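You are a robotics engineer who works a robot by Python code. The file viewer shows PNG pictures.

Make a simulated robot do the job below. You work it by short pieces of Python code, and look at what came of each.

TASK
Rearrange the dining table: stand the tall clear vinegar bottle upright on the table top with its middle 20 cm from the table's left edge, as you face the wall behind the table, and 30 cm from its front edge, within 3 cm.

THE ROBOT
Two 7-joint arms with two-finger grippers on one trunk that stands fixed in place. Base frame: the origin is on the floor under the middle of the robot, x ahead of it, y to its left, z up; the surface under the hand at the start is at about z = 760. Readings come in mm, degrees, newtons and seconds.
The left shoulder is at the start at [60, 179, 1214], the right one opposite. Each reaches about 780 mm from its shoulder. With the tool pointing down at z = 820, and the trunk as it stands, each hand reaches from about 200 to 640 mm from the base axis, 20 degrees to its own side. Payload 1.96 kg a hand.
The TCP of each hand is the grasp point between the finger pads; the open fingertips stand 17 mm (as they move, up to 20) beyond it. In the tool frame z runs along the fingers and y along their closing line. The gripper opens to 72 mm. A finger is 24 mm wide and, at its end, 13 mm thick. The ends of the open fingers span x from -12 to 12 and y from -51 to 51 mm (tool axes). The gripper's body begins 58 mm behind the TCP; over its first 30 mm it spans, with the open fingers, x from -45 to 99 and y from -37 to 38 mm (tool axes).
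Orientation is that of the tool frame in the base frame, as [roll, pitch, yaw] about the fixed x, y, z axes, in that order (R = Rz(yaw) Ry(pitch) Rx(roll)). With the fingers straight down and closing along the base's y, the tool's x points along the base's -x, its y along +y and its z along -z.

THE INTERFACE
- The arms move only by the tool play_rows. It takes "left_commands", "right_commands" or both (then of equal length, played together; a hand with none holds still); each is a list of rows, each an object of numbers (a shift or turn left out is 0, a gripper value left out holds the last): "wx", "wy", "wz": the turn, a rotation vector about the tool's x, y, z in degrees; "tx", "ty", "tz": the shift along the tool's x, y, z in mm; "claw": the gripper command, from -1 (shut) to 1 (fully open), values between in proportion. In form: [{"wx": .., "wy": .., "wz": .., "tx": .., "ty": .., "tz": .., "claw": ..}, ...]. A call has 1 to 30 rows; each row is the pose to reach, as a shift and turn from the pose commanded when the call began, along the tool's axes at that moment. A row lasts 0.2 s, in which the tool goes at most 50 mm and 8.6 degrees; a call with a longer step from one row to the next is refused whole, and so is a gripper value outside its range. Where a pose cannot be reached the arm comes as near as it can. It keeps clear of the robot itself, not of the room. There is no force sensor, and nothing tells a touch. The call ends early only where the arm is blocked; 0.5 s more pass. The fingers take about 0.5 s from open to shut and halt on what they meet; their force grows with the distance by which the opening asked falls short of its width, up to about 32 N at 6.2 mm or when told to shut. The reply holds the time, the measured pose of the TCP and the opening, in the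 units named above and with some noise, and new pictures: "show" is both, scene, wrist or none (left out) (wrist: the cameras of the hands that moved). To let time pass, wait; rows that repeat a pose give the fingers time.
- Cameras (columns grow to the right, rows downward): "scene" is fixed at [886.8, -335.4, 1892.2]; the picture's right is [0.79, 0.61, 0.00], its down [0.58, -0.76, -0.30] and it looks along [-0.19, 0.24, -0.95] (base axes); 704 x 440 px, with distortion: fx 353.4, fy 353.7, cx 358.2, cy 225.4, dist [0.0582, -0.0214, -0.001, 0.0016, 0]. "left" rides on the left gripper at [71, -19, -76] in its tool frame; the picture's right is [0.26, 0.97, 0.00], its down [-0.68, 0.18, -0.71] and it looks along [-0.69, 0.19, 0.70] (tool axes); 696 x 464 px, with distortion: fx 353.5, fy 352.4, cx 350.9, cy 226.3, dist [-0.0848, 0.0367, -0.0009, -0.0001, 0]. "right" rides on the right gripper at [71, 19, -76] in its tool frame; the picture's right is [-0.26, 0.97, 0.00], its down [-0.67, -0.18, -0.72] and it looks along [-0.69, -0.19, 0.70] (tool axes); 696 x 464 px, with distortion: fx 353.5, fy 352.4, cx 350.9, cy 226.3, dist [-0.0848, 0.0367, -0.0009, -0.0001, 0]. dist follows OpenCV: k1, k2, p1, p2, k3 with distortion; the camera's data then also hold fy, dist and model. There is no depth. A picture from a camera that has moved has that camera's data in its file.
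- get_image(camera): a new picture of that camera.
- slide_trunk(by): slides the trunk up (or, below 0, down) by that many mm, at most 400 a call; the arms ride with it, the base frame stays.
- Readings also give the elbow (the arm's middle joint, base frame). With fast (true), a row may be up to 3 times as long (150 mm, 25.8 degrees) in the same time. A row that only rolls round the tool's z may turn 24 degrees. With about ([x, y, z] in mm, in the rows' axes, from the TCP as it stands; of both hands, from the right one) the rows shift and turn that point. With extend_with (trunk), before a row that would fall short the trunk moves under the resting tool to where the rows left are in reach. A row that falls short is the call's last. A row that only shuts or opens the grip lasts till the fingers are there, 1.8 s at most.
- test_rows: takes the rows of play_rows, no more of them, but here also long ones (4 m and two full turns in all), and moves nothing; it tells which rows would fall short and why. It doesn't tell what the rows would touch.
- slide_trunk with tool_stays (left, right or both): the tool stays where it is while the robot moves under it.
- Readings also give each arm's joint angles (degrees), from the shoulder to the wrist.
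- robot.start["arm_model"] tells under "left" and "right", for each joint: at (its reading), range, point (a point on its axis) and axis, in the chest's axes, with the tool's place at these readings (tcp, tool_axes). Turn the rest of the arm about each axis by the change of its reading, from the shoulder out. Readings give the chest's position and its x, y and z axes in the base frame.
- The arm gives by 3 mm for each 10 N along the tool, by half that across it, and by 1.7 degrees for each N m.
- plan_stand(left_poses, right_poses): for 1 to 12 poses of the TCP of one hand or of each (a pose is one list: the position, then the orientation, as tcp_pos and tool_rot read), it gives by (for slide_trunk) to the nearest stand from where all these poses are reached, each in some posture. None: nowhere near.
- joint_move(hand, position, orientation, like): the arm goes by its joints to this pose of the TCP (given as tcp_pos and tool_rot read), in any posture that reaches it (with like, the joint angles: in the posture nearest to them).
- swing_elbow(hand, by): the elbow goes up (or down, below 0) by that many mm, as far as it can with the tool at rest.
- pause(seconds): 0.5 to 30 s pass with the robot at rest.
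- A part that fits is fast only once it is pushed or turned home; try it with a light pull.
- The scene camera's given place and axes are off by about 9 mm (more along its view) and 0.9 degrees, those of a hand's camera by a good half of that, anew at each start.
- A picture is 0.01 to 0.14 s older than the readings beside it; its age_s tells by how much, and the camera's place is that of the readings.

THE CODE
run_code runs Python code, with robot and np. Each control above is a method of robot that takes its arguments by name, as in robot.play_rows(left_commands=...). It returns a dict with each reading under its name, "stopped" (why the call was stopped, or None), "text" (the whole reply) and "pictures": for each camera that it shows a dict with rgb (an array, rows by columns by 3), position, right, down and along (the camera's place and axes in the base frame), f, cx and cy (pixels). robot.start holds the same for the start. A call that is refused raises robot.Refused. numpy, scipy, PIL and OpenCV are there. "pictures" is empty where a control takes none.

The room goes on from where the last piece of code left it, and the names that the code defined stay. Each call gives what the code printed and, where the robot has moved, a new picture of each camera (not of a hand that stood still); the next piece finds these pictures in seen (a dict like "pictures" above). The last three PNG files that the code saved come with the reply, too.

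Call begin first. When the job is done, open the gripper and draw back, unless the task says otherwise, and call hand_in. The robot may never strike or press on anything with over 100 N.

Request:
begin()

```text
The code runs in /workdir/runs/start0.
time: 0.0
left_tcp_pos: [427.3, 255.0, 1110.5]
left_tool_rot: [-179.9, 0.1, -180.0]
left_gripper_width: 71.9
left_joint angles: [8.2, 15.5, -3.9, 112.6, 1.3, 51.9, -12.7]
left_elbow: [164.0, 196.8, 1465.4]
right_tcp_pos: [496.9, -159.2, 1087.5]
right_tool_rot: [-179.9, -0.1, 180.0]
right_gripper_width: 72.2
right_joint angles: [-4.5, 29.1, -2.4, 96.9, 1.3, 54.0, 1.6]
right_elbow: [221.3, -170.5, 1432.5]
trunk travel left (down, up): [-759.0, 231.0]
chest position: [2.0, -0.0, 1213.5]
chest axes: [[1.0, -0.0002, -0.0019], [0.0002, 1.0, -0.0003], [0.0019, 0.0003, 1.0]]
at 0 s; pictures: scene, right, left
```

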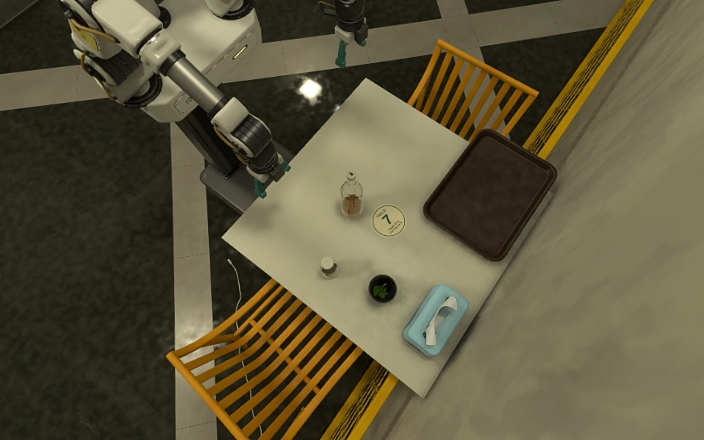

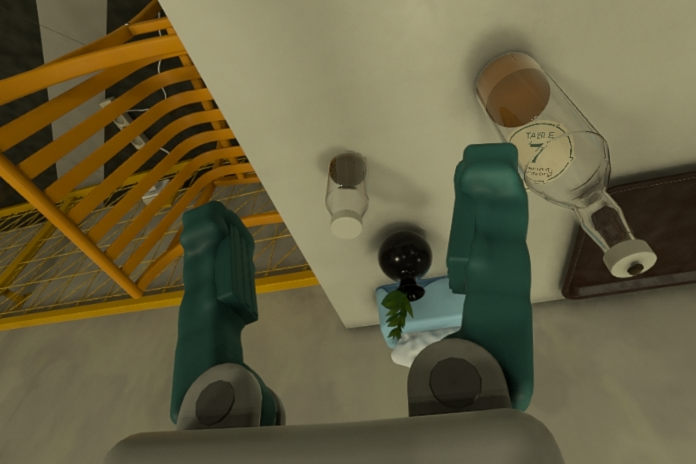

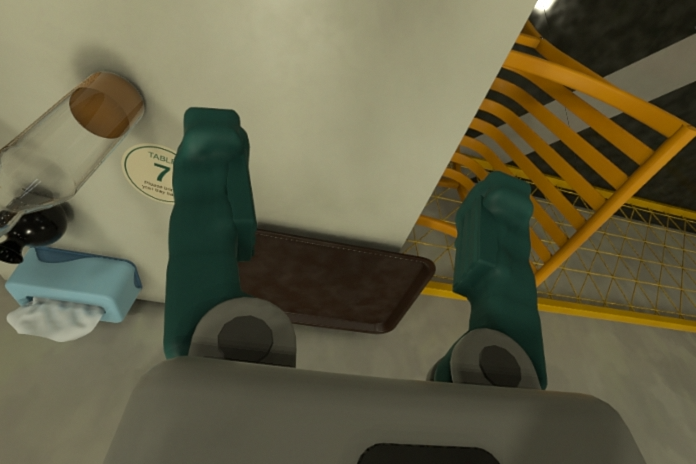

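```python
from PIL import Image
import cv2
s=robot.start
print(s.keys())
for k,p in s['pictures'].items():
    print(k,{a:(b if a!='rgb' else b.shape) for a,b in p.items()})
P=s['pictures']
im=Image.fromarray(P['scene']['rgb']).crop((200,50,600,420)).resize((1600,1480),Image.BICUBIC); im.save('s.png')
Image.fromarray(P['left']['rgb']).resize((1392,928),Image.BICUBIC).save('l.png')
Image.fromarray(P['right']['rgb']).resize((1392,928),Image.BICUBIC).save('r.png')
print(s['arm_model'])
```

```text
dict_keys(['stopped', 'text', 'time', 'left_tcp_pos', 'left_tool_rot', 'left_gripper_width', 'left_joint angles', 'left_elbow', 'right_tcp_pos', 'right_tool_rot', 'right_gripper_width', 'right_joint angles', 'right_elbow', 'trunk travel left (down, up)', 'chest position', 'chest axes', 'pictures', 'arm_model'])
scene {'position': array([ 886.8, -335.4, 1892.2]), 'right': array([0.7926, 0.6097, 0.    ]), 'down': array([ 0.5809, -0.7552, -0.3038]), 'along': array([-0.1852,  0.2408, -0.9527]), 'f': 353.4, 'cx': 358.2, 'cy': 225.4, 'fy': 353.7, 'dist': array([ 0.0582, -0.0214, -0.001 ,  0.0016,  0.    ]), 'model': 'radial', 'age_s': 0.035, 'rgb': (440, 704, 3)}
right {'position': array([ 425.6, -138.1, 1164.1]), 'right': array([ 0.2614,  0.9652, -0.0013]), 'down': array([ 0.6741, -0.1815,  0.7161]), 'along': array([ 0.6909, -0.1881, -0.698 ]), 'f': 353.5, 'cx': 350.9, 'cy': 226.3, 'fy': 352.4, 'dist': array([-0.0848,  0.0367, -0.0009, -0.0001,  0.    ]), 'model': 'radial', 'age_s': 0.054, 'rgb': (464, 696, 3)}
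left {'position': array([ 356.8,  235.3, 1185.5]), 'right': array([-2.607e-01,  9.654e-01,  3.000e-04]), 'down': array([0.6753, 0.182 , 0.7148]), 'along': array([ 0.69  ,  0.1866, -0.6993]), 'f': 353.5, 'cx': 350.9, 'cy': 226.3, 'fy': 352.4, 'dist': array([-0.0848,  0.0367, -0.0009, -0.0001,  0.    ]), 'model': 'radial', 'age_s': 0.053, 'rgb': (464, 696, 3)}
{'left': {'at': [8.18, 15.51, -3.87, 112.57, 1.33, 51.9, -12.75], 'range': [[-129.0, 129.0], [-18.0, 155.0], [-147.0, 147.0], [2.0, 147.0], [-164.0, 164.0], [-115.0, 55.0], [-172.0, 172.0]], 'point': [[57.8, 178.3, -99.4], [57.6, 178.2, 0.6], [78.9, 181.3, 78.6], [161.2, 195.5, 251.6], [259.1, 216.8, 217.3], [422.9, 253.7, 86.5], [423.2, 253.7, 16.5]], 'axis': [[-0.0019, -0.0003, 1.0], [-0.1423, 0.9898, 0.0], [-0.2628, -0.0378, -0.9641], [-0.2064, 0.9783, 0.0179], [-0.7694, -0.1735, 0.6147], [-0.2204, 0.9754, -0.0004], [-0.0031, -0.0003, 1.0]], 'slides': [False, False, False, False, False, False, False], 'tcp': [423.5, 253.8, -101.5], 'tool_axes': [[-1.0, 0.0003, -0.0031], [0.0003, 1.0, 0.0003], [0.0031, 0.0003, -1.0]]}, 'right': {'at': [-4.51, 29.06, -2.43, 96.87, 1.33, 54.02, 1.61], 'range': [[-129.0, 129.0], [-18.0, 155.0], [-147.0, 147.0], [2.0, 147.0], [-164.0, 164.0], [-115.0, 55.0], [-172.0, 172.0]], 'point': [[57.8, -178.8, -99.5], [57.6, -178.9, 0.5], [96.7, -175.8, 71.3], [218.1, -167.7, 220.0], [319.5, -164.1, 189.4], [492.2, -159.5, 64.9], [492.4, -159.6, -5.1]], 'axis': [[0.0019, 0.0003, -1.0], [-0.0786, 0.9969, 0.0001], [0.4825, 0.038, 0.8751], [-0.0416, 0.9989, -0.0204], [0.811, 0.0218, -0.5847], [-0.028, 0.9996, -0.0015], [0.0035, -0.0014, -1.0]], 'slides': [False, False, False, False, False, False, False], 'tcp': [492.8, -159.7, -123.1], 'tool_axes': [[-1.0, 0.0, -0.0035], [0.0001, 1.0, -0.0014], [0.0035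, -0.0014, -1.0]]}}
at 0 s; pictures: s.png, l.png, r.png
```

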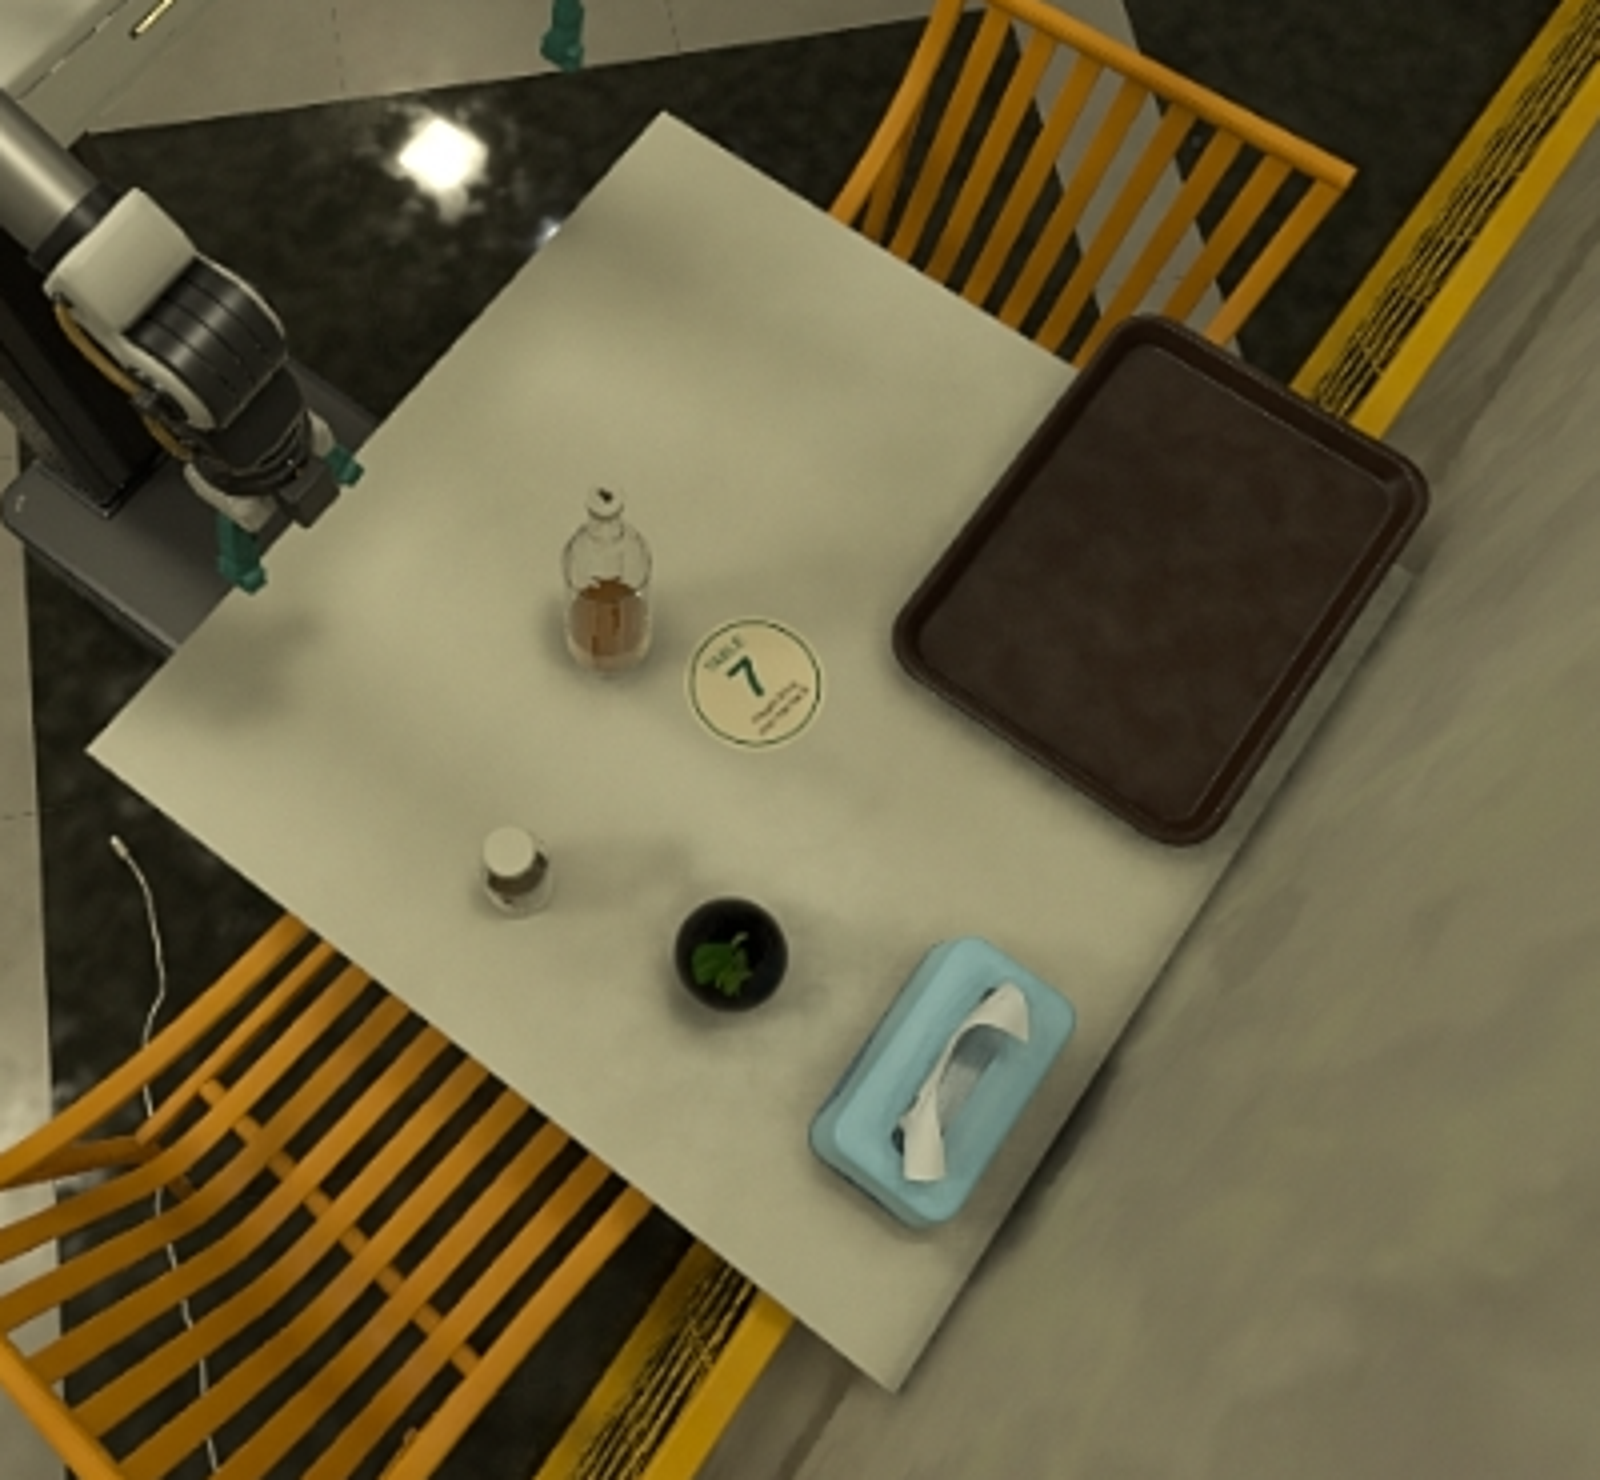

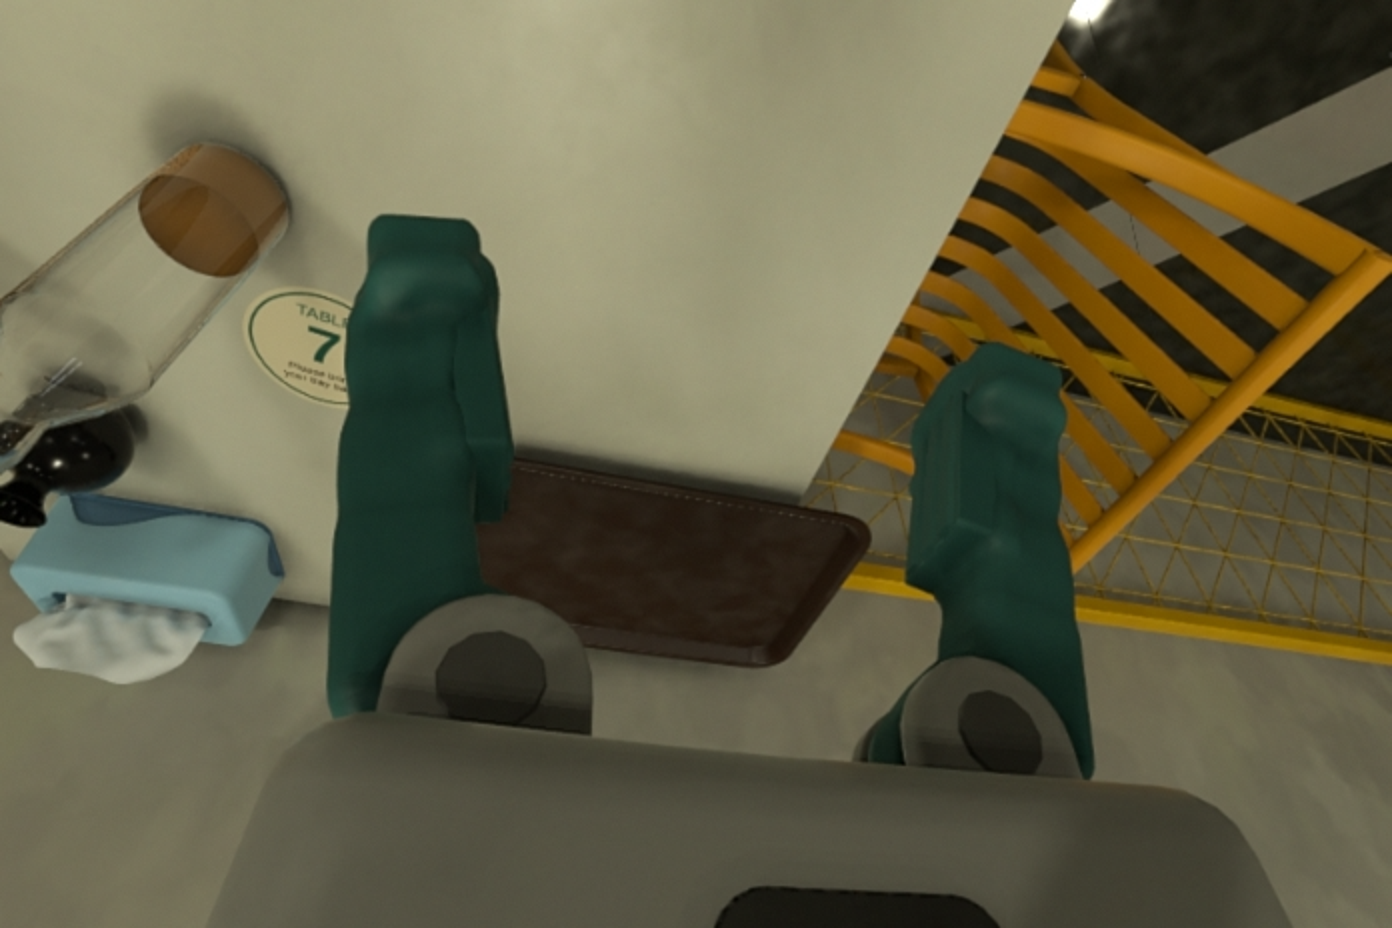

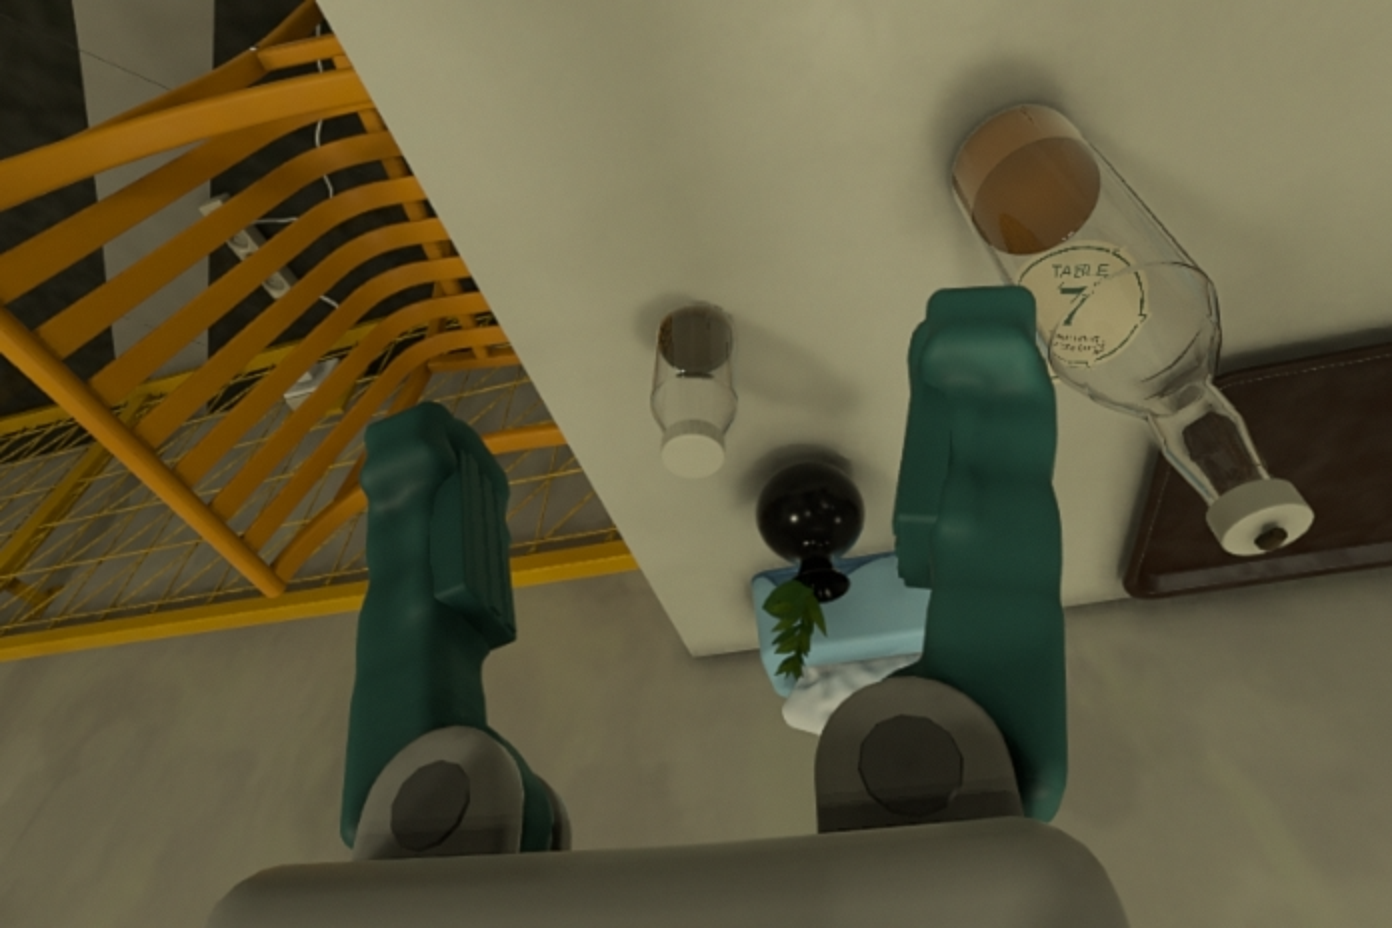

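```python
def ray(p,u,v):
    K=np.array([[p['f'],0,p['cx']],[0,p.get('fy',p['f']),p['cy']],[0,0,1]])
    xy=cv2.undistortPointsIter(np.array([[[u,v]]],float),K,np.array(p['dist'],float),None,None,(3,100,1e-9))[0,0]
    d=xy[0]*np.array(p['right'])+xy[1]*np.array(p['down'])+np.array(p['along'])
    return np.array(p['position'],float),d/np.linalg.norm(d)
def onz(p,u,v,z=760):
    o,d=ray(p,u,v); return o+d*(z-o[2])/d[2]
def proj(p,X):
    X=np.atleast_2d(X).astype(float)-p['position']
    c=np.stack([X@p['right'],X@p['down'],X@p['along']],1)
    K=np.array([[p['f'],0,p['cx']],[0,p.get('fy',p['f']),p['cy']],[0,0,1]])
    return cv2.projectPoints(c,np.zeros(3),np.zeros(3),K,np.array(p['dist'],float))[0][:,0]
def tri(rs):
    A=np.zeros((3,3));b=np.zeros(3)
    for o,d in rs:
        M=np.eye(3)-np.outer(d,d);A+=M;b+=M@o
    X=np.linalg.solve(A,b)
    return X,[np.linalg.norm(np.cross(X-o,d)) for o,d in rs]
np.set_printoptions(precision=1,suppress=True)
S=lambda u,v:(200+(u+.5)/4-.5,50+(v+.5)/4-.5)
H=lambda u,v:((u+.5)/2-.5,(v+.5)/2-.5)
for n,uv in dict(FL=(665,111),FR=(86,749),BR=(893,1392),BL=(1416,574),leftedge=(1075,368),bott=(608,635),seven=(755,682),salt=(517,882),vase=(730,955)).items():
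    print(n,onz(P['scene'],*S(*uv)))
print('left cam')
for uv in [(1073,0),(950,230),(803,500),(305,347),(280,601)]: print(uv,onz(P['left'],*H(*uv)))
print('right cam')
for uv in [(317,0),(500,325),(692,655),(1090,604),(1085,305)]: print(uv,onz(P['right'],*H(*uv)))
print('BR',tri([ray(P['scene'],*S(893,1392)),ray(P['right'],*H(692,655))]))
print('7',tri([ray(P['scene'],*S(748,678)),ray(P['right'],*H(1074,305)),ray(P['left'],*H(323,345))]))
print('7',tri([ray(P['right'],*H(1074,305)),ray(P['left'],*H(323,345))]))
print('top',tri([ray(P['scene'],*S(604,494)),ray(P['right'],*H(1272,540))]))
print('liq',tri([ray(P['left'],*H(200,225)),ray(P['right'],*H(1036,196))]))
```

```text
FL [326.9 440.2 760. ]
FR [ 331.7 -357.3  760. ]
BR [1130.9 -348.2  760. ]
BL [1123.2  446.7  760. ]
leftedge [788.1 442.9 760. ]
bott [611.7 -14.6 760. ]
seven [736.1  27.7 760. ]
salt [ 684.  -227.1  760. ]
vase [ 854.8 -169.2  760. ]
left cam
(1073, 0) [391.  449.4 760. ]
(950, 230) [530.7 451.5 760. ]
(803, 500) [812.5 455.1 760. ]
(305, 347) [743.7  26.2 760. ]
(280, 601) [1135.6  -52.4  760. ]
right cam
(317, 0) [ 456.5 -349.4  760. ]
(500, 325) [ 665.4 -349.4  760. ]
(692, 655) [1150.8 -347.6  760. ]
(1090, 604) [1162.6   97.7  760. ]
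(1085, 305) [753.   45.3 760. ]
BR (array([1129.5, -344.9,  771.1]), [np.float64(3.333560979901711), np.float64(3.333560979901626)])
7 (array([736.3,  33.3, 765.5]), [np.float64(10.073783895007134), np.float64(8.087828571477797), np.float64(8.52566106721154)])
7 (array([747.7,  37.5, 756.5]), [np.float64(4.811810744078046), np.float64(4.811810744077882)])
top (array([ 619.1,  -20.6, 1046.8]), [np.float64(0.9947016473043115), np.float64(0.9947016473043805)])
liq (array([633.2,  -8.2, 798.6]), [np.float64(5.348583571165731), np.float64(5.348583571165959)])
at 0 s; pictures: none, as the robot has not moved
```

```python
from scipy.spatial.transform import Rotation as Rot
st=dict(robot.start)
def Rm(rpy): return Rot.from_euler('xyz',rpy,degrees=True).as_matrix()
def rpy(R): return Rot.from_matrix(R).as_euler('xyz',degrees=True)
def pose(h): return np.array(st[h+'_tcp_pos'],float),Rm(st[h+'_tool_rot'])
def rows_to(h,p1,R1,step=25,astep=6,claw=None,ease=True):
    p0,R0=pose(h)
    if R1 is None: R1=R0
    dp=R0.T@(np.array(p1,float)-p0); w=Rot.from_matrix(R0.T@R1).as_rotvec(degrees=True)
    n=max(np.linalg.norm(dp)/step,np.linalg.norm(w)/astep)
    n=int(np.ceil(n*(1.57 if ease else 1))); n=max(1,min(30,n))
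    rows=[]
    for i in range(1,n+1):
        t=(1-np.cos(np.pi*i/n))/2 if ease else i/n
        r=dict(zip(['tx','ty','tz','wx','wy','wz'],[float(a) for a in list(dp*t)+list(w*t)]))
        if claw is not None: r['claw']=claw
        rows.append(r)
    return rows
def upd(r,h=None):
    st.update({k:v for k,v in r.items() if k!='pictures'})
    for hh in ([h] if h else ['left','right']):
        print(hh,np.array(r[hh+'_tcp_pos']),np.array(r[hh+'_tool_rot']),r[hh+'_gripper_width'],np.array(r[hh+'_joint angles']),'elbow',np.array(r[hh+'_elbow']),'stopped',r['stopped'])
    return r
def go(h,p1,R1=None,**k):
    rows=rows_to(h,p1,R1,**k)
    return upd(robot.play_rows(**{h+'_commands':rows}),h)
def test(h,p1,R1=None,**k):
    print(robot.test_rows(**{h+'_commands':rows_to(h,p1,R1,**k)})['text'])
def snap(c):
    r=robot.get_image(camera=c); return r['pictures'][c]
def big(p,name,box=None,k=2):
    im=Image.fromarray(p['rgb'])
    if box: im=im.crop(box)
    im.resize((im.width*k,im.height*k),Image.BICUBIC).save(name)
Rz=lambda a:Rot.from_euler('z',a,degrees=True).as_matrix()
Ry=lambda a:Rot.from_euler('y',a,degrees=True).as_matrix()
Rdown=np.diag([-1.,1,-1])
test('left',[430,230,1130],Rz(90)@Rdown)
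test('left',[430,300,1130],Rz(-90)@Rdown)
test('left',[430,300,1130],Rz(-90)@Ry(-5)@Rdown)
```

```text
every row is in reach
left hand would fall short: row 21 (row 21: joint 6 at its end (1 is at the shoulder); short by 2.0 mm and 3.0 degrees; another posture of the arm reaches the last pose; with extend_with the robot looks for a place from which the rows are in reach)
left hand would fall short: row 17, 18, 19, 20, 21, 22, 23, 24 (row 17: joint 6 at its end (1 is at the shoulder); short by 3.0 mm and 5.0 degrees; another posture of the arm reaches the last pose; with extend_with the robot looks for a place from which the rows are in reach)
at 0 s; pictures: scene
```

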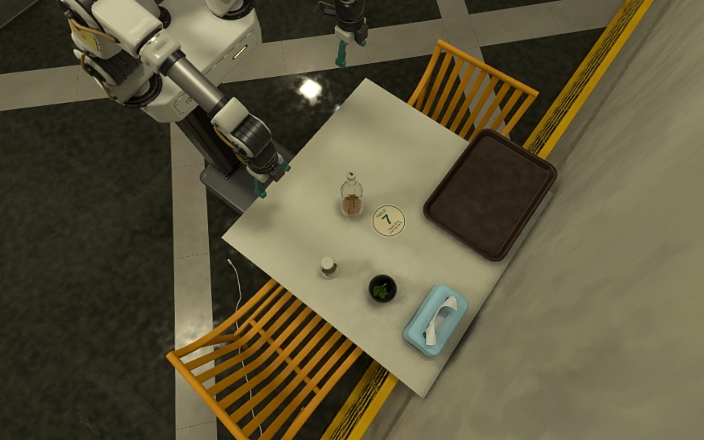

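```python
go('left',[430,255,1110],Rz(90)@Rdown)
V={}
V['a']=snap('left'); big(V['a'],'a.png')
```

```text
left [ 429.8  254.1 1110.6] [180.    0.1 -90. ] 71.9 [ -3.5  16.3 -16.7 112.2   5.7  52.3  73.9] elbow [ 167.3  182.6 1463.7] stopped None
at 6 s; pictures: scene, left, a.png
```

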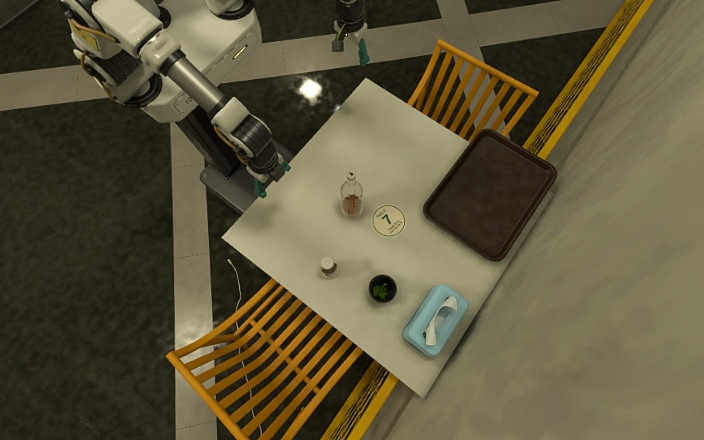

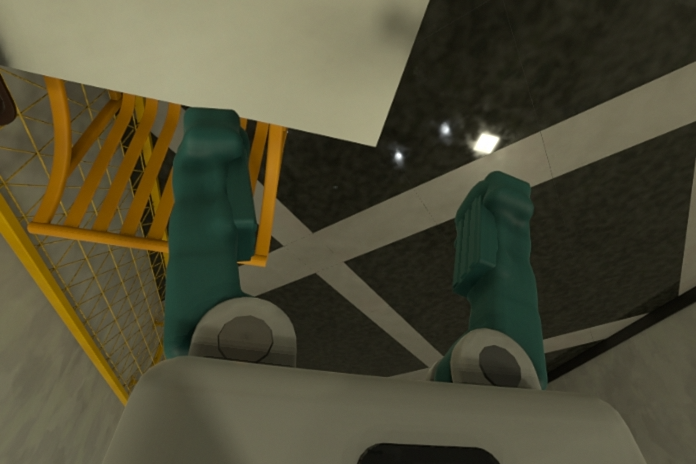

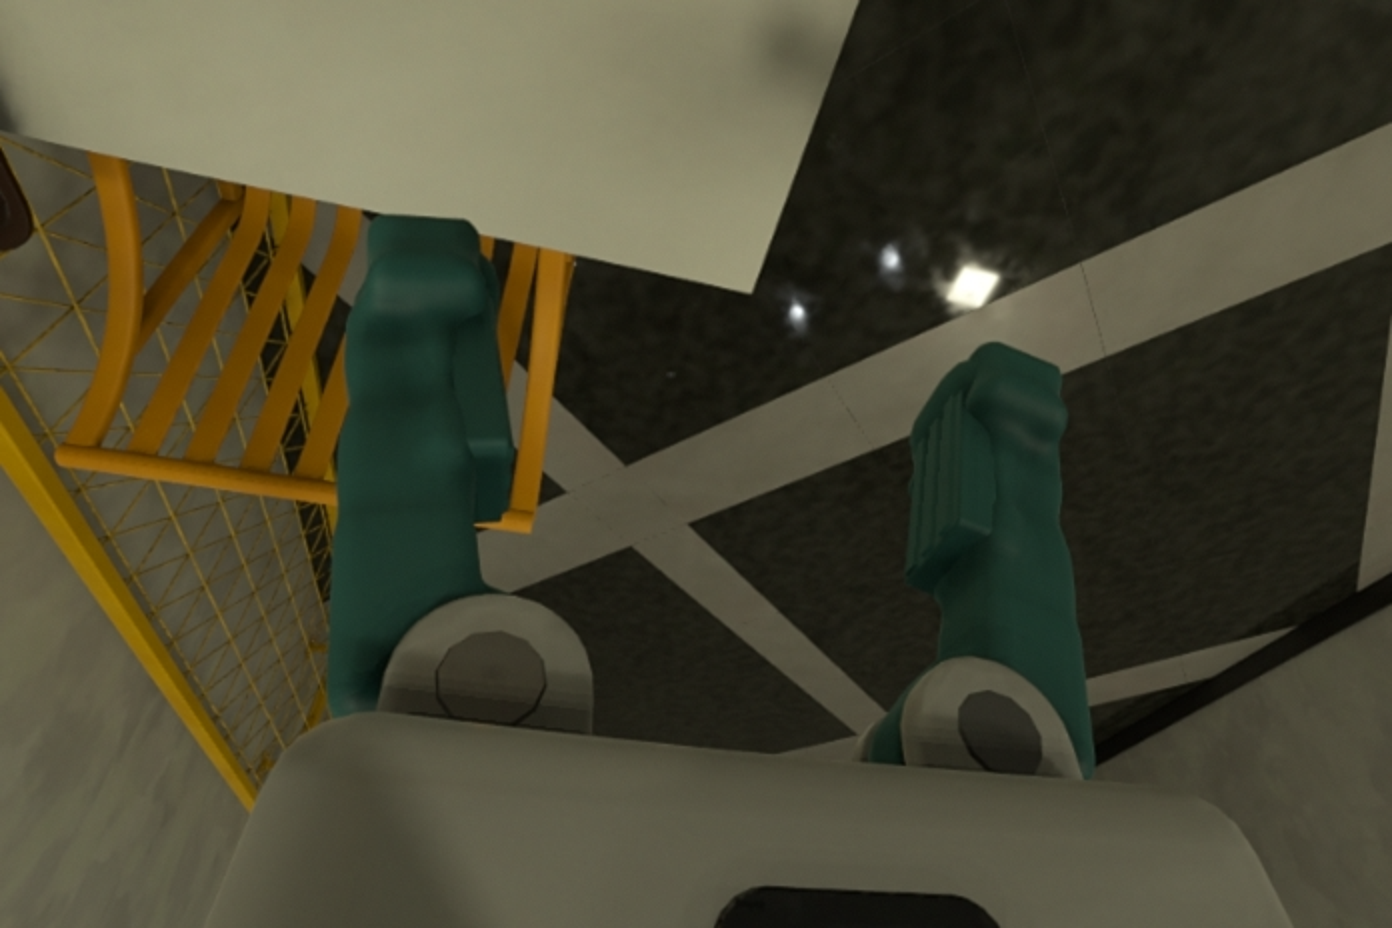

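```python
for uv in [(752,293),(859,0),(100,152),(570,257)]: print(uv,onz(V['a'],*H(*uv)))
print(tri([ray(V['a'],*H(752,293)),ray(P['scene'],*S(665,111))]))
go('left',[430,255,1105],Rz(10)@Rdown)
go('left',[470,200,1100],Rz(-70)@Rdown)
V['b']=snap('left'); big(V['b'],'b.png')
```

```text
(752, 293) [340.6 441.3 760. ]
(859, 0) [342.6 251.1 760. ]
(100, 152) [763.1 445.7 760. ]
(570, 257) [468.4 446.  760. ]
(array([353.9, 405.8, 814.2]), [np.float64(2.399546886366593), np.float64(2.399546886366667)])
left [ 430.6  255.8 1104.2] [ 179.8   -0.3 -169.6] 71.9 [  7.   16.6  -5.2 112.2   1.6  51.4  -2.7] elbow [ 169.6  195.8 1459. ] stopped None
left [ 469.6  198.4 1100.4] [-179.8    0.3  109.5] 71.9 [ 11.6  22.9  10.2 104.2  -4.5  53.2 -70. ] elbow [ 192.9  198.7 1447.7] stopped None
at 15 s; pictures: scene, left, b.png
```

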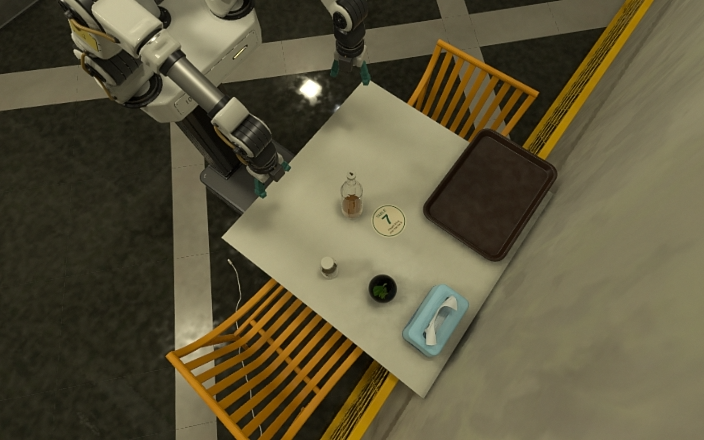

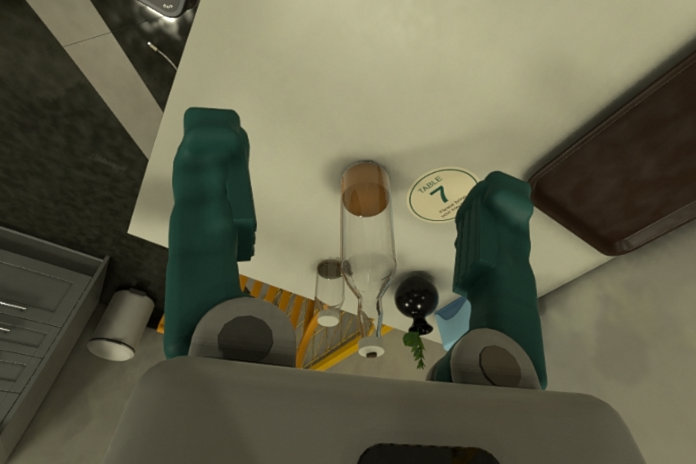

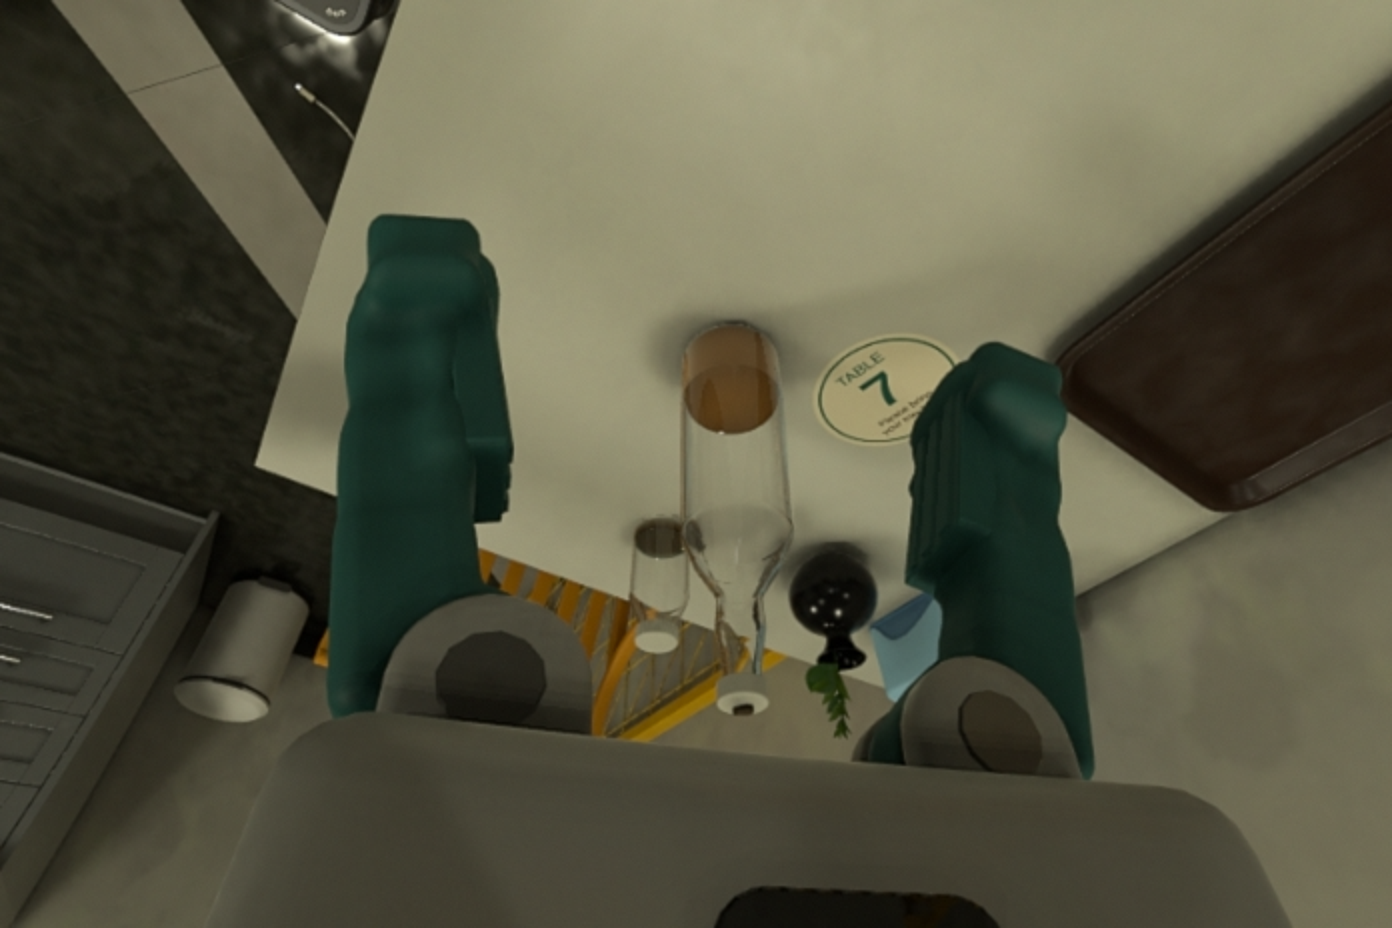

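```python
b=V['b']
for uv in [(401,0),(330,220),(256,464),(878,388)]: print(uv,onz(b,*H(*uv)))
print('7',tri([ray(b,*H(878,388)),ray(P['left'],*H(323,345))]))
print('7',tri([ray(b,*H(878,388)),ray(P['right'],*H(1074,305))]))
print('cap top',tri([ray(b,*H(742,702)),ray(P['right'],*H(1267,528))]))
print('spout',tri([ray(b,*H(743,711)),ray(P['right'],*H(1273,540))]))
print('liq',tri([ray(b,*H(731,399)),ray(P['right'],*H(1036,196))]))
print('liq',tri([ray(b,*H(731,399)),ray(P['left'],*H(200,225))]))
big(b,'b.png',(300,140,440,380),6)
big(P['right'],'r.png',(460,30,680,300),5)
```

```text
(401, 0) [347.1  95.5 760. ]
(330, 220) [348.9 -53.8 760. ]
(256, 464) [ 351.6 -333.5  760. ]
(878, 388) [740.   42.7 760. ]
7 (array([755.7,  31.5, 739.8]), [np.float64(0.6550277298875115), np.float64(0.6550277298876459)])
7 (array([749.1,  38.7, 755.4]), [np.float64(4.487511649069162), np.float64(4.487511649069366)])
cap top (array([ 637. ,   -8.3, 1026. ]), [np.float64(4.346844960779947), np.float64(4.346844960780378)])
spout (array([ 637.6,   -8.6, 1030.4]), [np.float64(4.272770159104276), np.float64(4.272770159104321)])
liq (array([636.3,  -6.7, 797.5]), [np.float64(3.213293980505428), np.float64(3.213293980505438)])
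liq (array([650.2, -28.1, 765.1]), [np.float64(0.14519853698710786), np.float64(0.14519853698712376)])
at 15 s; pictures: b.png, r.png
```

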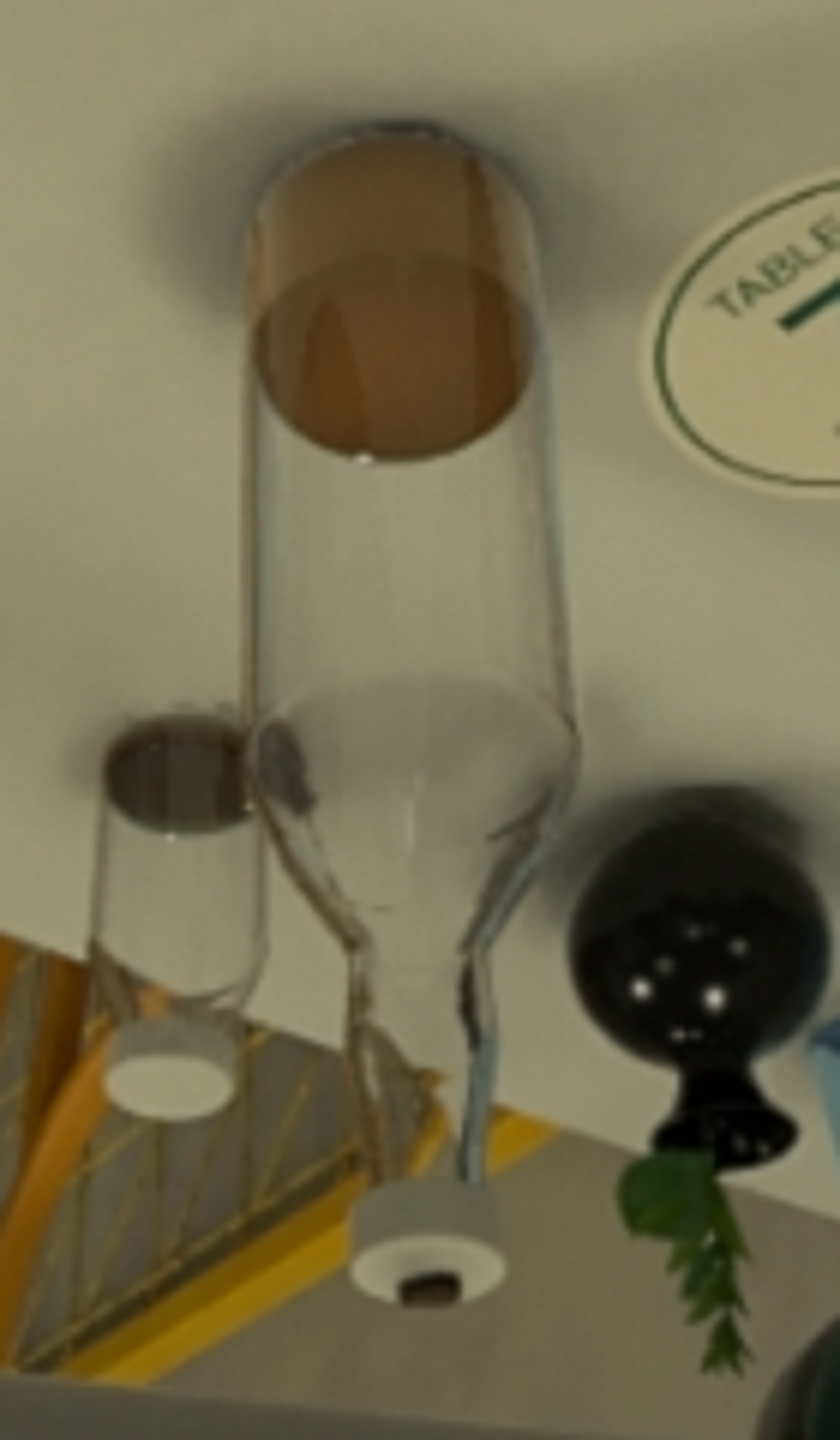

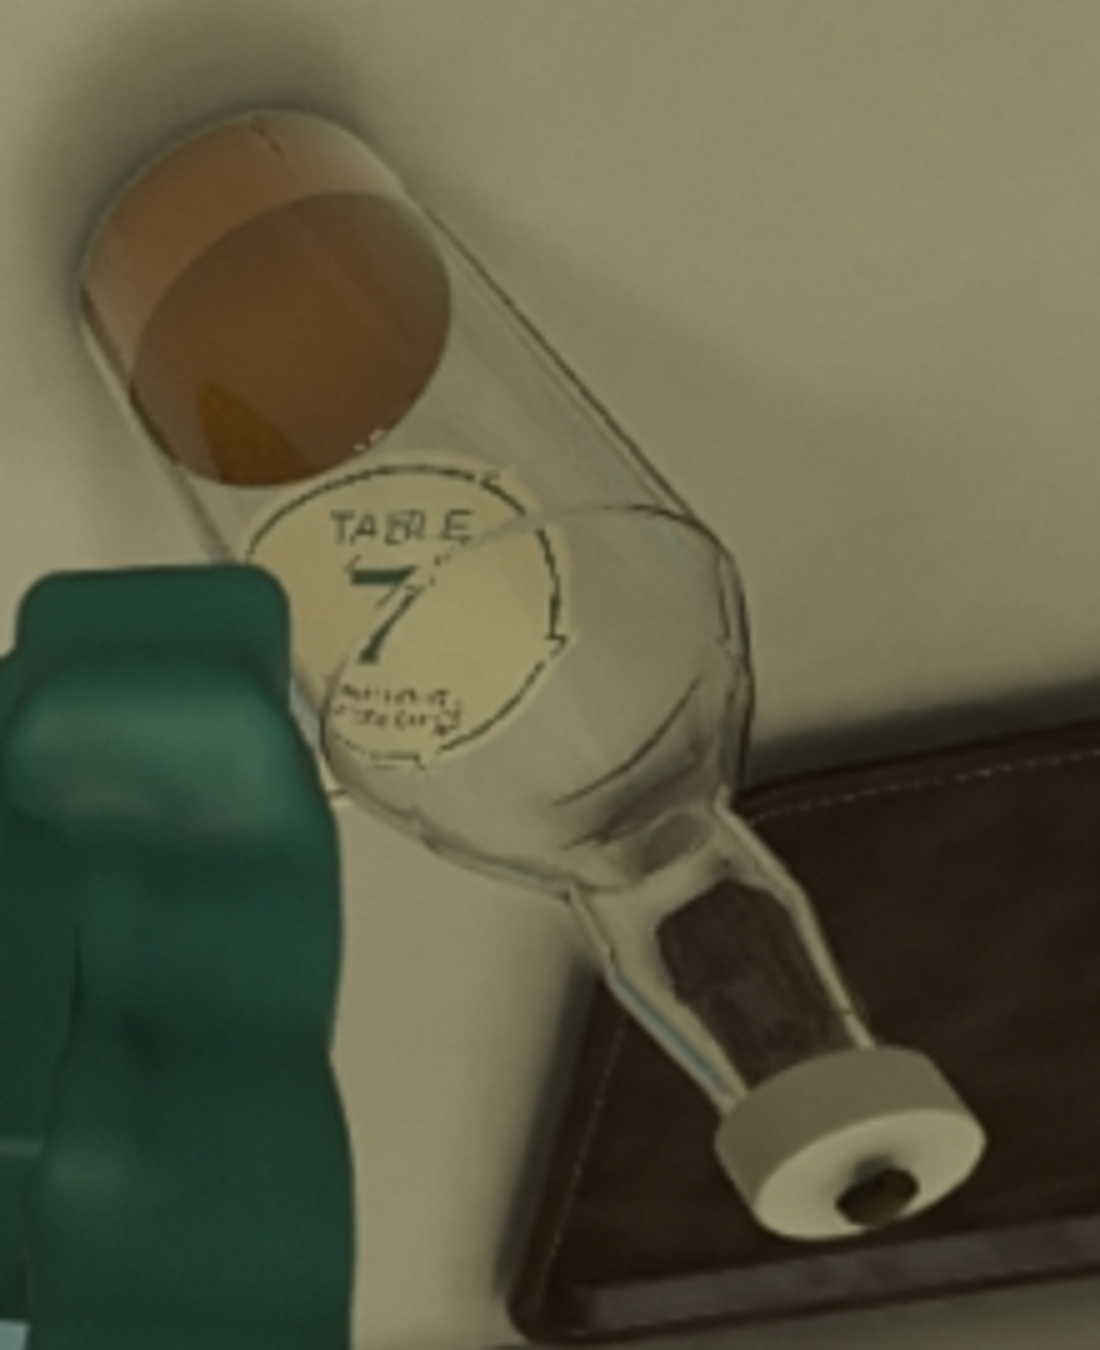

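```python
from scipy.ndimage import map_coordinates, gaussian_filter
from scipy.optimize import least_squares
V['s']=P['scene'];V['l0']=P['left'];V['r0']=P['right']
cam={'s':'s','l0':'l','a':'l','b':'l','r0':'r'}
def edgepts(p,a,b,n=12,w=4):
    g=gaussian_filter(p['rgb'].astype(float),(0.6,0.6,0))
    a=np.array(a,float);b=np.array(b,float);d=(b-a)/np.linalg.norm(b-a);nn=np.array([-d[1],d[0]])
    out=[];ts=np.arange(-w,w+.01,.1)
    for t in np.linspace(0.05,.95,n):
        q=a+(b-a)*t; xy=q+ts[:,None]*nn
        v=np.stack([map_coordinates(g[...,c],[xy[:,1],xy[:,0]],order=3,mode='nearest') for c in range(3)],1)
        gr=np.linalg.norm(np.gradient(v,axis=0),axis=1); out.append(xy[np.argmax(gr)])
    return np.array(out)
E=[] # view, edge, pts
def addE(v,e,a,b,f,n=10): E.append((v,e,edgepts(V[v],f(*a),f(*b),n)))
addE('s','F',(665,111),(380,420),S);addE('s','F',(220,600),(86,749),S,5)
addE('s','L',(665,111),(1070,366),S);addE('s','R',(86,749),(893,1392),S,16)
addE('l0','L',(1073,3),(803,500),H,14)
addE('r0','R',(319,3),(692,655),H,16)
addE('a','F',(752,293),(858,3),H);addE('a','L',(752,293),(500,243),H,7);addE('a','L',(360,210),(20,136),H,7)
addE('b','F',(400,3),(256,464),H,14);addE('b','R',(256,464),(330,491),H,4);addE('b','R',(485,550),(610,592),H,5)
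# label ring (dark green line)
def ringpts(p,c,r,z=760,n=36):
    g=gaussian_filter(p['rgb'].astype(float)[...,0],0.5);out=[]
    for a in np.linspace(0,2*np.pi,n,endpoint=False):
        rr=np.arange(r-7,r+7,.2); X=np.stack([c[0]+rr*np.cos(a),c[1]+rr*np.sin(a),0*rr+z],1)
        uv=proj(p,X); v=map_coordinates(g,[uv[:,1],uv[:,0]],order=3)
        i=np.argmin(v)
        if 5<i<len(v)-5 and min(v[0],v[-1])>90: out.append(uv[i])
    return np.array(out)
print(onz(b,*H(820,400)),onz(b,*H(900,340)),onz(b,*H(880,442)))
print(onz(V['l0'],*H(249,335)),onz(V['l0'],*H(300,290)),onz(V['l0'],*H(335,402)))
pts={'7':[('s',S(748,678)),('l0',H(323,345)),('b',H(878,388))],
     'cap':[('b',(300+428.5/6-.5,140+1268.5/6-.5)),('r0',(460+870.5/5-.5,30+1172.5/5-.5))],
     'spout':[('b',(300+430.5/6-.5,140+1296.5/6-.5)),('r0',(460+880.5/5-.5,30+1203.5/5-.5)),('s',S(604,494))],
     'liq':[('b',(300+392.5/6-.5,140+354.5/6-.5)),('r0',(460+290.5/5-.5,30+335.5/5-.5)),('l0',H(200,223))],
     'salt':[('b',H(657,640)),('r0',H(693,455)),('s',S(510,852))],
     'BR':[('s',S(893,1392)),('r0',H(692,655))]}
def corr(p,c):
    B=np.stack([p['right'],p['down'],p['along']],1); q=dict(p)
    q['position']=np.array(p['position'])+B@c[:3]; B2=B@Rot.from_rotvec(c[3:],degrees=True).as_matrix()
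    q['right'],q['down'],q['along']=B2.T; return q
def unpack(x):
    return {'s':x[0:6],'l':x[6:12],'r':x[12:18]},x[18:23],{n:x[23+3*i:26+3*i] for i,n in enumerate(pts)}
def res(x):
    C,(z,xf,yl,yr,yaw),X=unpack(x);r=[]
    W={v:corr(V[v],C[cam[v]]) for v in cam}
    r+=list(C['s']/[5,5,8,.55,.55,.55])+list(C['l']/[3,3,3,.35,.35,.35])+list(C['r']/[3,3,3,.35,.35,.35])
    c,s_=np.cos(np.radians(yaw)),np.sin(np.radians(yaw))
    for v,e,uv in E:
        for u in uv:
            Q=onz(W[v],*u,z); qx=c*(Q[0]-630)+s_*(Q[1]-250)+630; qy=-s_*(Q[0]-630)+c*(Q[1]-250)+250
            d={'F':qx-xf,'L':qy-yl,'R':qy-yr}[e]; r.append(d/(np.linalg.norm(Q-W[v]['position'])/353)/1.5)
    for n,ob in pts.items():
        for v,u in ob: r+=list((proj(W[v],X[n])[0]-u)/0.7)
    r.append((X['7'][2]-z)/.5);r.append((X['BR'][2]-z)/.5)
    for n in ['liq','spout']: r+=list((X[n][:2]-X['cap'][:2])/1.)
    return np.array(r)
x0=np.r_[np.zeros(18),755,340,448,-350,0,np.concatenate([tri([ray(V[v],*u) for v,u in ob])[0] for ob in pts.values()])]
o=least_squares(res,x0,loss='soft_l1');C,T,X=unpack(o.x)
np.set_printoptions(precision=2,suppress=True)
print(C,T,X,o.cost,sep='\n');print(np.sqrt(np.diag(np.linalg.inv(o.jac.T@o.jac)))[18:]);print(res(o.x))
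```

```text
[711.2   7.4 760. ] [720.3  85.4 760. ] [783.8   0.8 760. ]
[742.6 -14.8 760. ] [690.7  29.  760. ] [797.2  43.5 760. ]
{'s': array([ 2.97,  3.09, -1.1 , -0.09,  0.7 ,  0.13]), 'l': array([-4.56,  2.39, -0.5 , -0.29,  0.04,  0.15]), 'r': array([ 1.07, -6.1 , -0.56, -0.07, -0.05, -0.32])}
[ 757.08  343.77  452.37 -348.88    0.35]
{'7': array([745.83,  34.27, 757.1 ]), 'cap': array([ 629.57,   -9.24, 1028.39]), 'spout': array([ 630.13,   -9.93, 1032.68]), 'liq': array([628.8 ,  -8.91, 802.24]), 'salt': array([ 702.2 , -218.27,  876.89]), 'BR': array([1147.06, -344.57,  757.08])}
7.777525841792872
[5.02 0.99 2.06 4.07 0.25 2.86 2.12 5.01 1.92 1.94 3.05 1.91 1.97 3.04
 1.97 1.87 3.99 2.78 3.02 4.16 6.19 4.91 5.03]
[ 0.59  0.62 -0.14 -0.16  1.27  0.23 -1.52  0.8  -0.17 -0.84  0.11  0.43
  0.36 -2.03 -0.19 -0.2  -0.14 -0.92 -0.01  0.06  0.07  0.02 -0.02  0.14
  0.11  0.01 -0.02  0.03  0.12  0.03  0.02  0.02  0.02 -0.07 -0.1  -0.08
 -0.   -0.07 -0.02 -0.04 -0.07 -0.05 -0.04  0.05  0.04  0.03 -0.02 -0.
  0.03 -0.06 -0.    0.06  0.    0.02 -0.01 -0.03 -0.05 -0.05 -0.05  0.17
  0.13  0.15  0.04  0.05  0.07 -0.03  0.08 -0.01  0.06 -0.06 -0.02 -0.03
 -0.1   0.05  0.04  0.04 -0.09  0.04  0.03 -0.   -0.05 -0.06 -0.08  0.08
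  0.08 -0.03 -0.1   0.03  0.06 -0.1  -0.07 -0.04 -0.08 -0.05 -0.02  0.01
  0.1   0.12  0.15  0.02 -0.2  -0.07 -0.04 -0.04 -0.13  0.04  0.02  0.05
  0.02  0.09  0.08 -0.09 -0.12 -0.13 -0.08 -0.14 -0.07 -0.12 -0.09 -0.03
  0.06  0.07  0.36 -0.02  0.   -0.01  0.   -0.04 -0.01 -0.09  0.03  0.1
  0.09 -0.07 -0.03 -0.01 -0.11 -0.07 -0.25 -1.21  1.48  0.27 -0.08  0.18
 -0.05 -0.1  -0.29 -0.05  0.37 -0.13  0.27  0.64 -0.41 -0.51 -0.42  0.43
  0.11  0.64  0.15  0.32 -0.08 -0.25  0.19 -0.05 -0.12  0.09  0.12  0.
  0.03  0.   -0.77  0.33  0.56 -0.69]
at 15 s; pictures: none, as the robot has not moved
```

```python
W={v:corr(V[v],C[cam[v]]) for v in cam}
def prof(p,u,v,ax):
    o_,d=ray(p,u,v); t=((ax-o_[:2])@d[:2])/(d[:2]@d[:2]); Q=o_+t*d
    n=np.array([-d[1],d[0]]);n/=np.linalg.norm(n)
    return np.array([(Q[:2]-ax)@n,Q[2]])
ax=X['cap'][:2]
for uv in [(245,240),(537,230),(243,750),(582,745),(347,950),(490,950),(347,1030),(497,1025),(362,1180),(488,1178),(352,1215),(500,1212)]:
    print(uv,prof(W['b'],300+(uv[0]+.5)/6-.5,140+(uv[1]+.5)/6-.5,ax))
def Rh(yaw,tilt=0): return Rz(yaw)@Ry(-(90-tilt))@Rdown
print(Rh(0),Rh(-20,10))
for yaw in [0,-20,-35]:
    print(yaw,robot.plan_stand(left_poses=[[629,-9,990,*rpy(Rh(yaw))],[540,25,990,*rpy(Rh(yaw))],[644,252,990,*rpy(Rh(yaw+15))],[560,252,990,*rpy(Rh(yaw+15))]])['text'])
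```

```text
(245, 240) [-35.75 761.24]
(537, 230) [ 37.39 762.87]
(243, 750) [-32.72 921.2 ]
(582, 745) [ 34.31 923.23]
(347, 950) [-12.62 966.46]
(490, 950) [ 13.63 967.51]
(347, 1030) [-12.81 983.22]
(497, 1025) [ 14.   983.21]
(362, 1180) [ -10.59 1012.28]
(488, 1178) [  10.79 1012.58]
(352, 1215) [ -12.37 1018.67]
(500, 1212) [  12.46 1018.88]
[[-0.  0.  1.]
 [ 0.  1.  0.]
 [-1.  0. -0.]] [[-0.16  0.34  0.93]
 [ 0.06  0.94 -0.34]
 [-0.98  0.   -0.17]]
solution.py:74: UserWarning: Gimbal lock detected. Setting third angle to zero since it is not possible to uniquely determine all angles.
0 by: -100.0
-20 by: 0.0
-35 by: -100.0
at 15 s; pictures: scene
```

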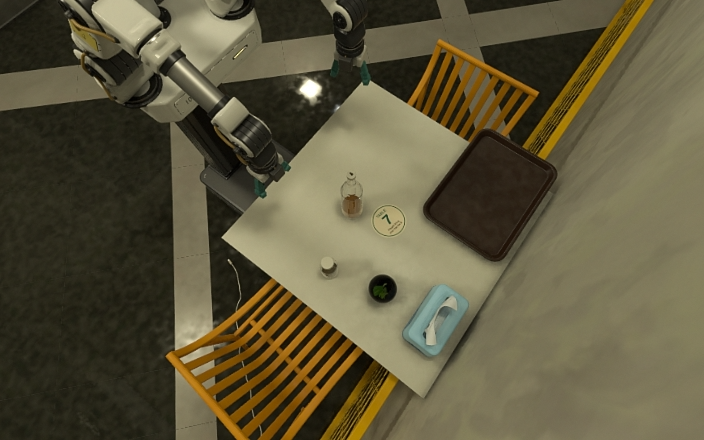

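```python
Rg=Rh(-25,10); G=np.array([629.5,-9.2,984]); 
pre=G-110*Rz(-25)@np.array([1,0,0])
print(pre)
def chain(h,ps,n=7):
    p0,R0=pose(h);rows=[];pa,Ra=p0,R0
    for p,R in ps:
        w=Rot.from_matrix(Ra.T@R).as_rotvec()
        for t in np.linspace(0,1,n+1)[1:]:
            pp=pa+(np.array(p)-pa)*t;RR=Ra@Rot.from_rotvec(w*t).as_matrix()
            rows.append(dict(zip(['tx','ty','tz','wx','wy','wz'],map(float,list(R0.T@(pp-p0))+list(Rot.from_matrix(R0.T@RR).as_rotvec(degrees=True))))))
        pa,Ra=np.array(p,float),R
    return rows
print(robot.test_rows(left_commands=chain('left',[([520,150,1060],Rg),(pre,Rg),(G,Rg),(G+[0,0,40],Rg),([644,252,1024],Rh(-5,10)),([644,252,980],Rh(-5,10)),([540,261,984],Rh(-5,10))],4))['text'])
```

```text
[529.81  37.29 984.  ]
every row is in reach
at 15 s; pictures: scene
```

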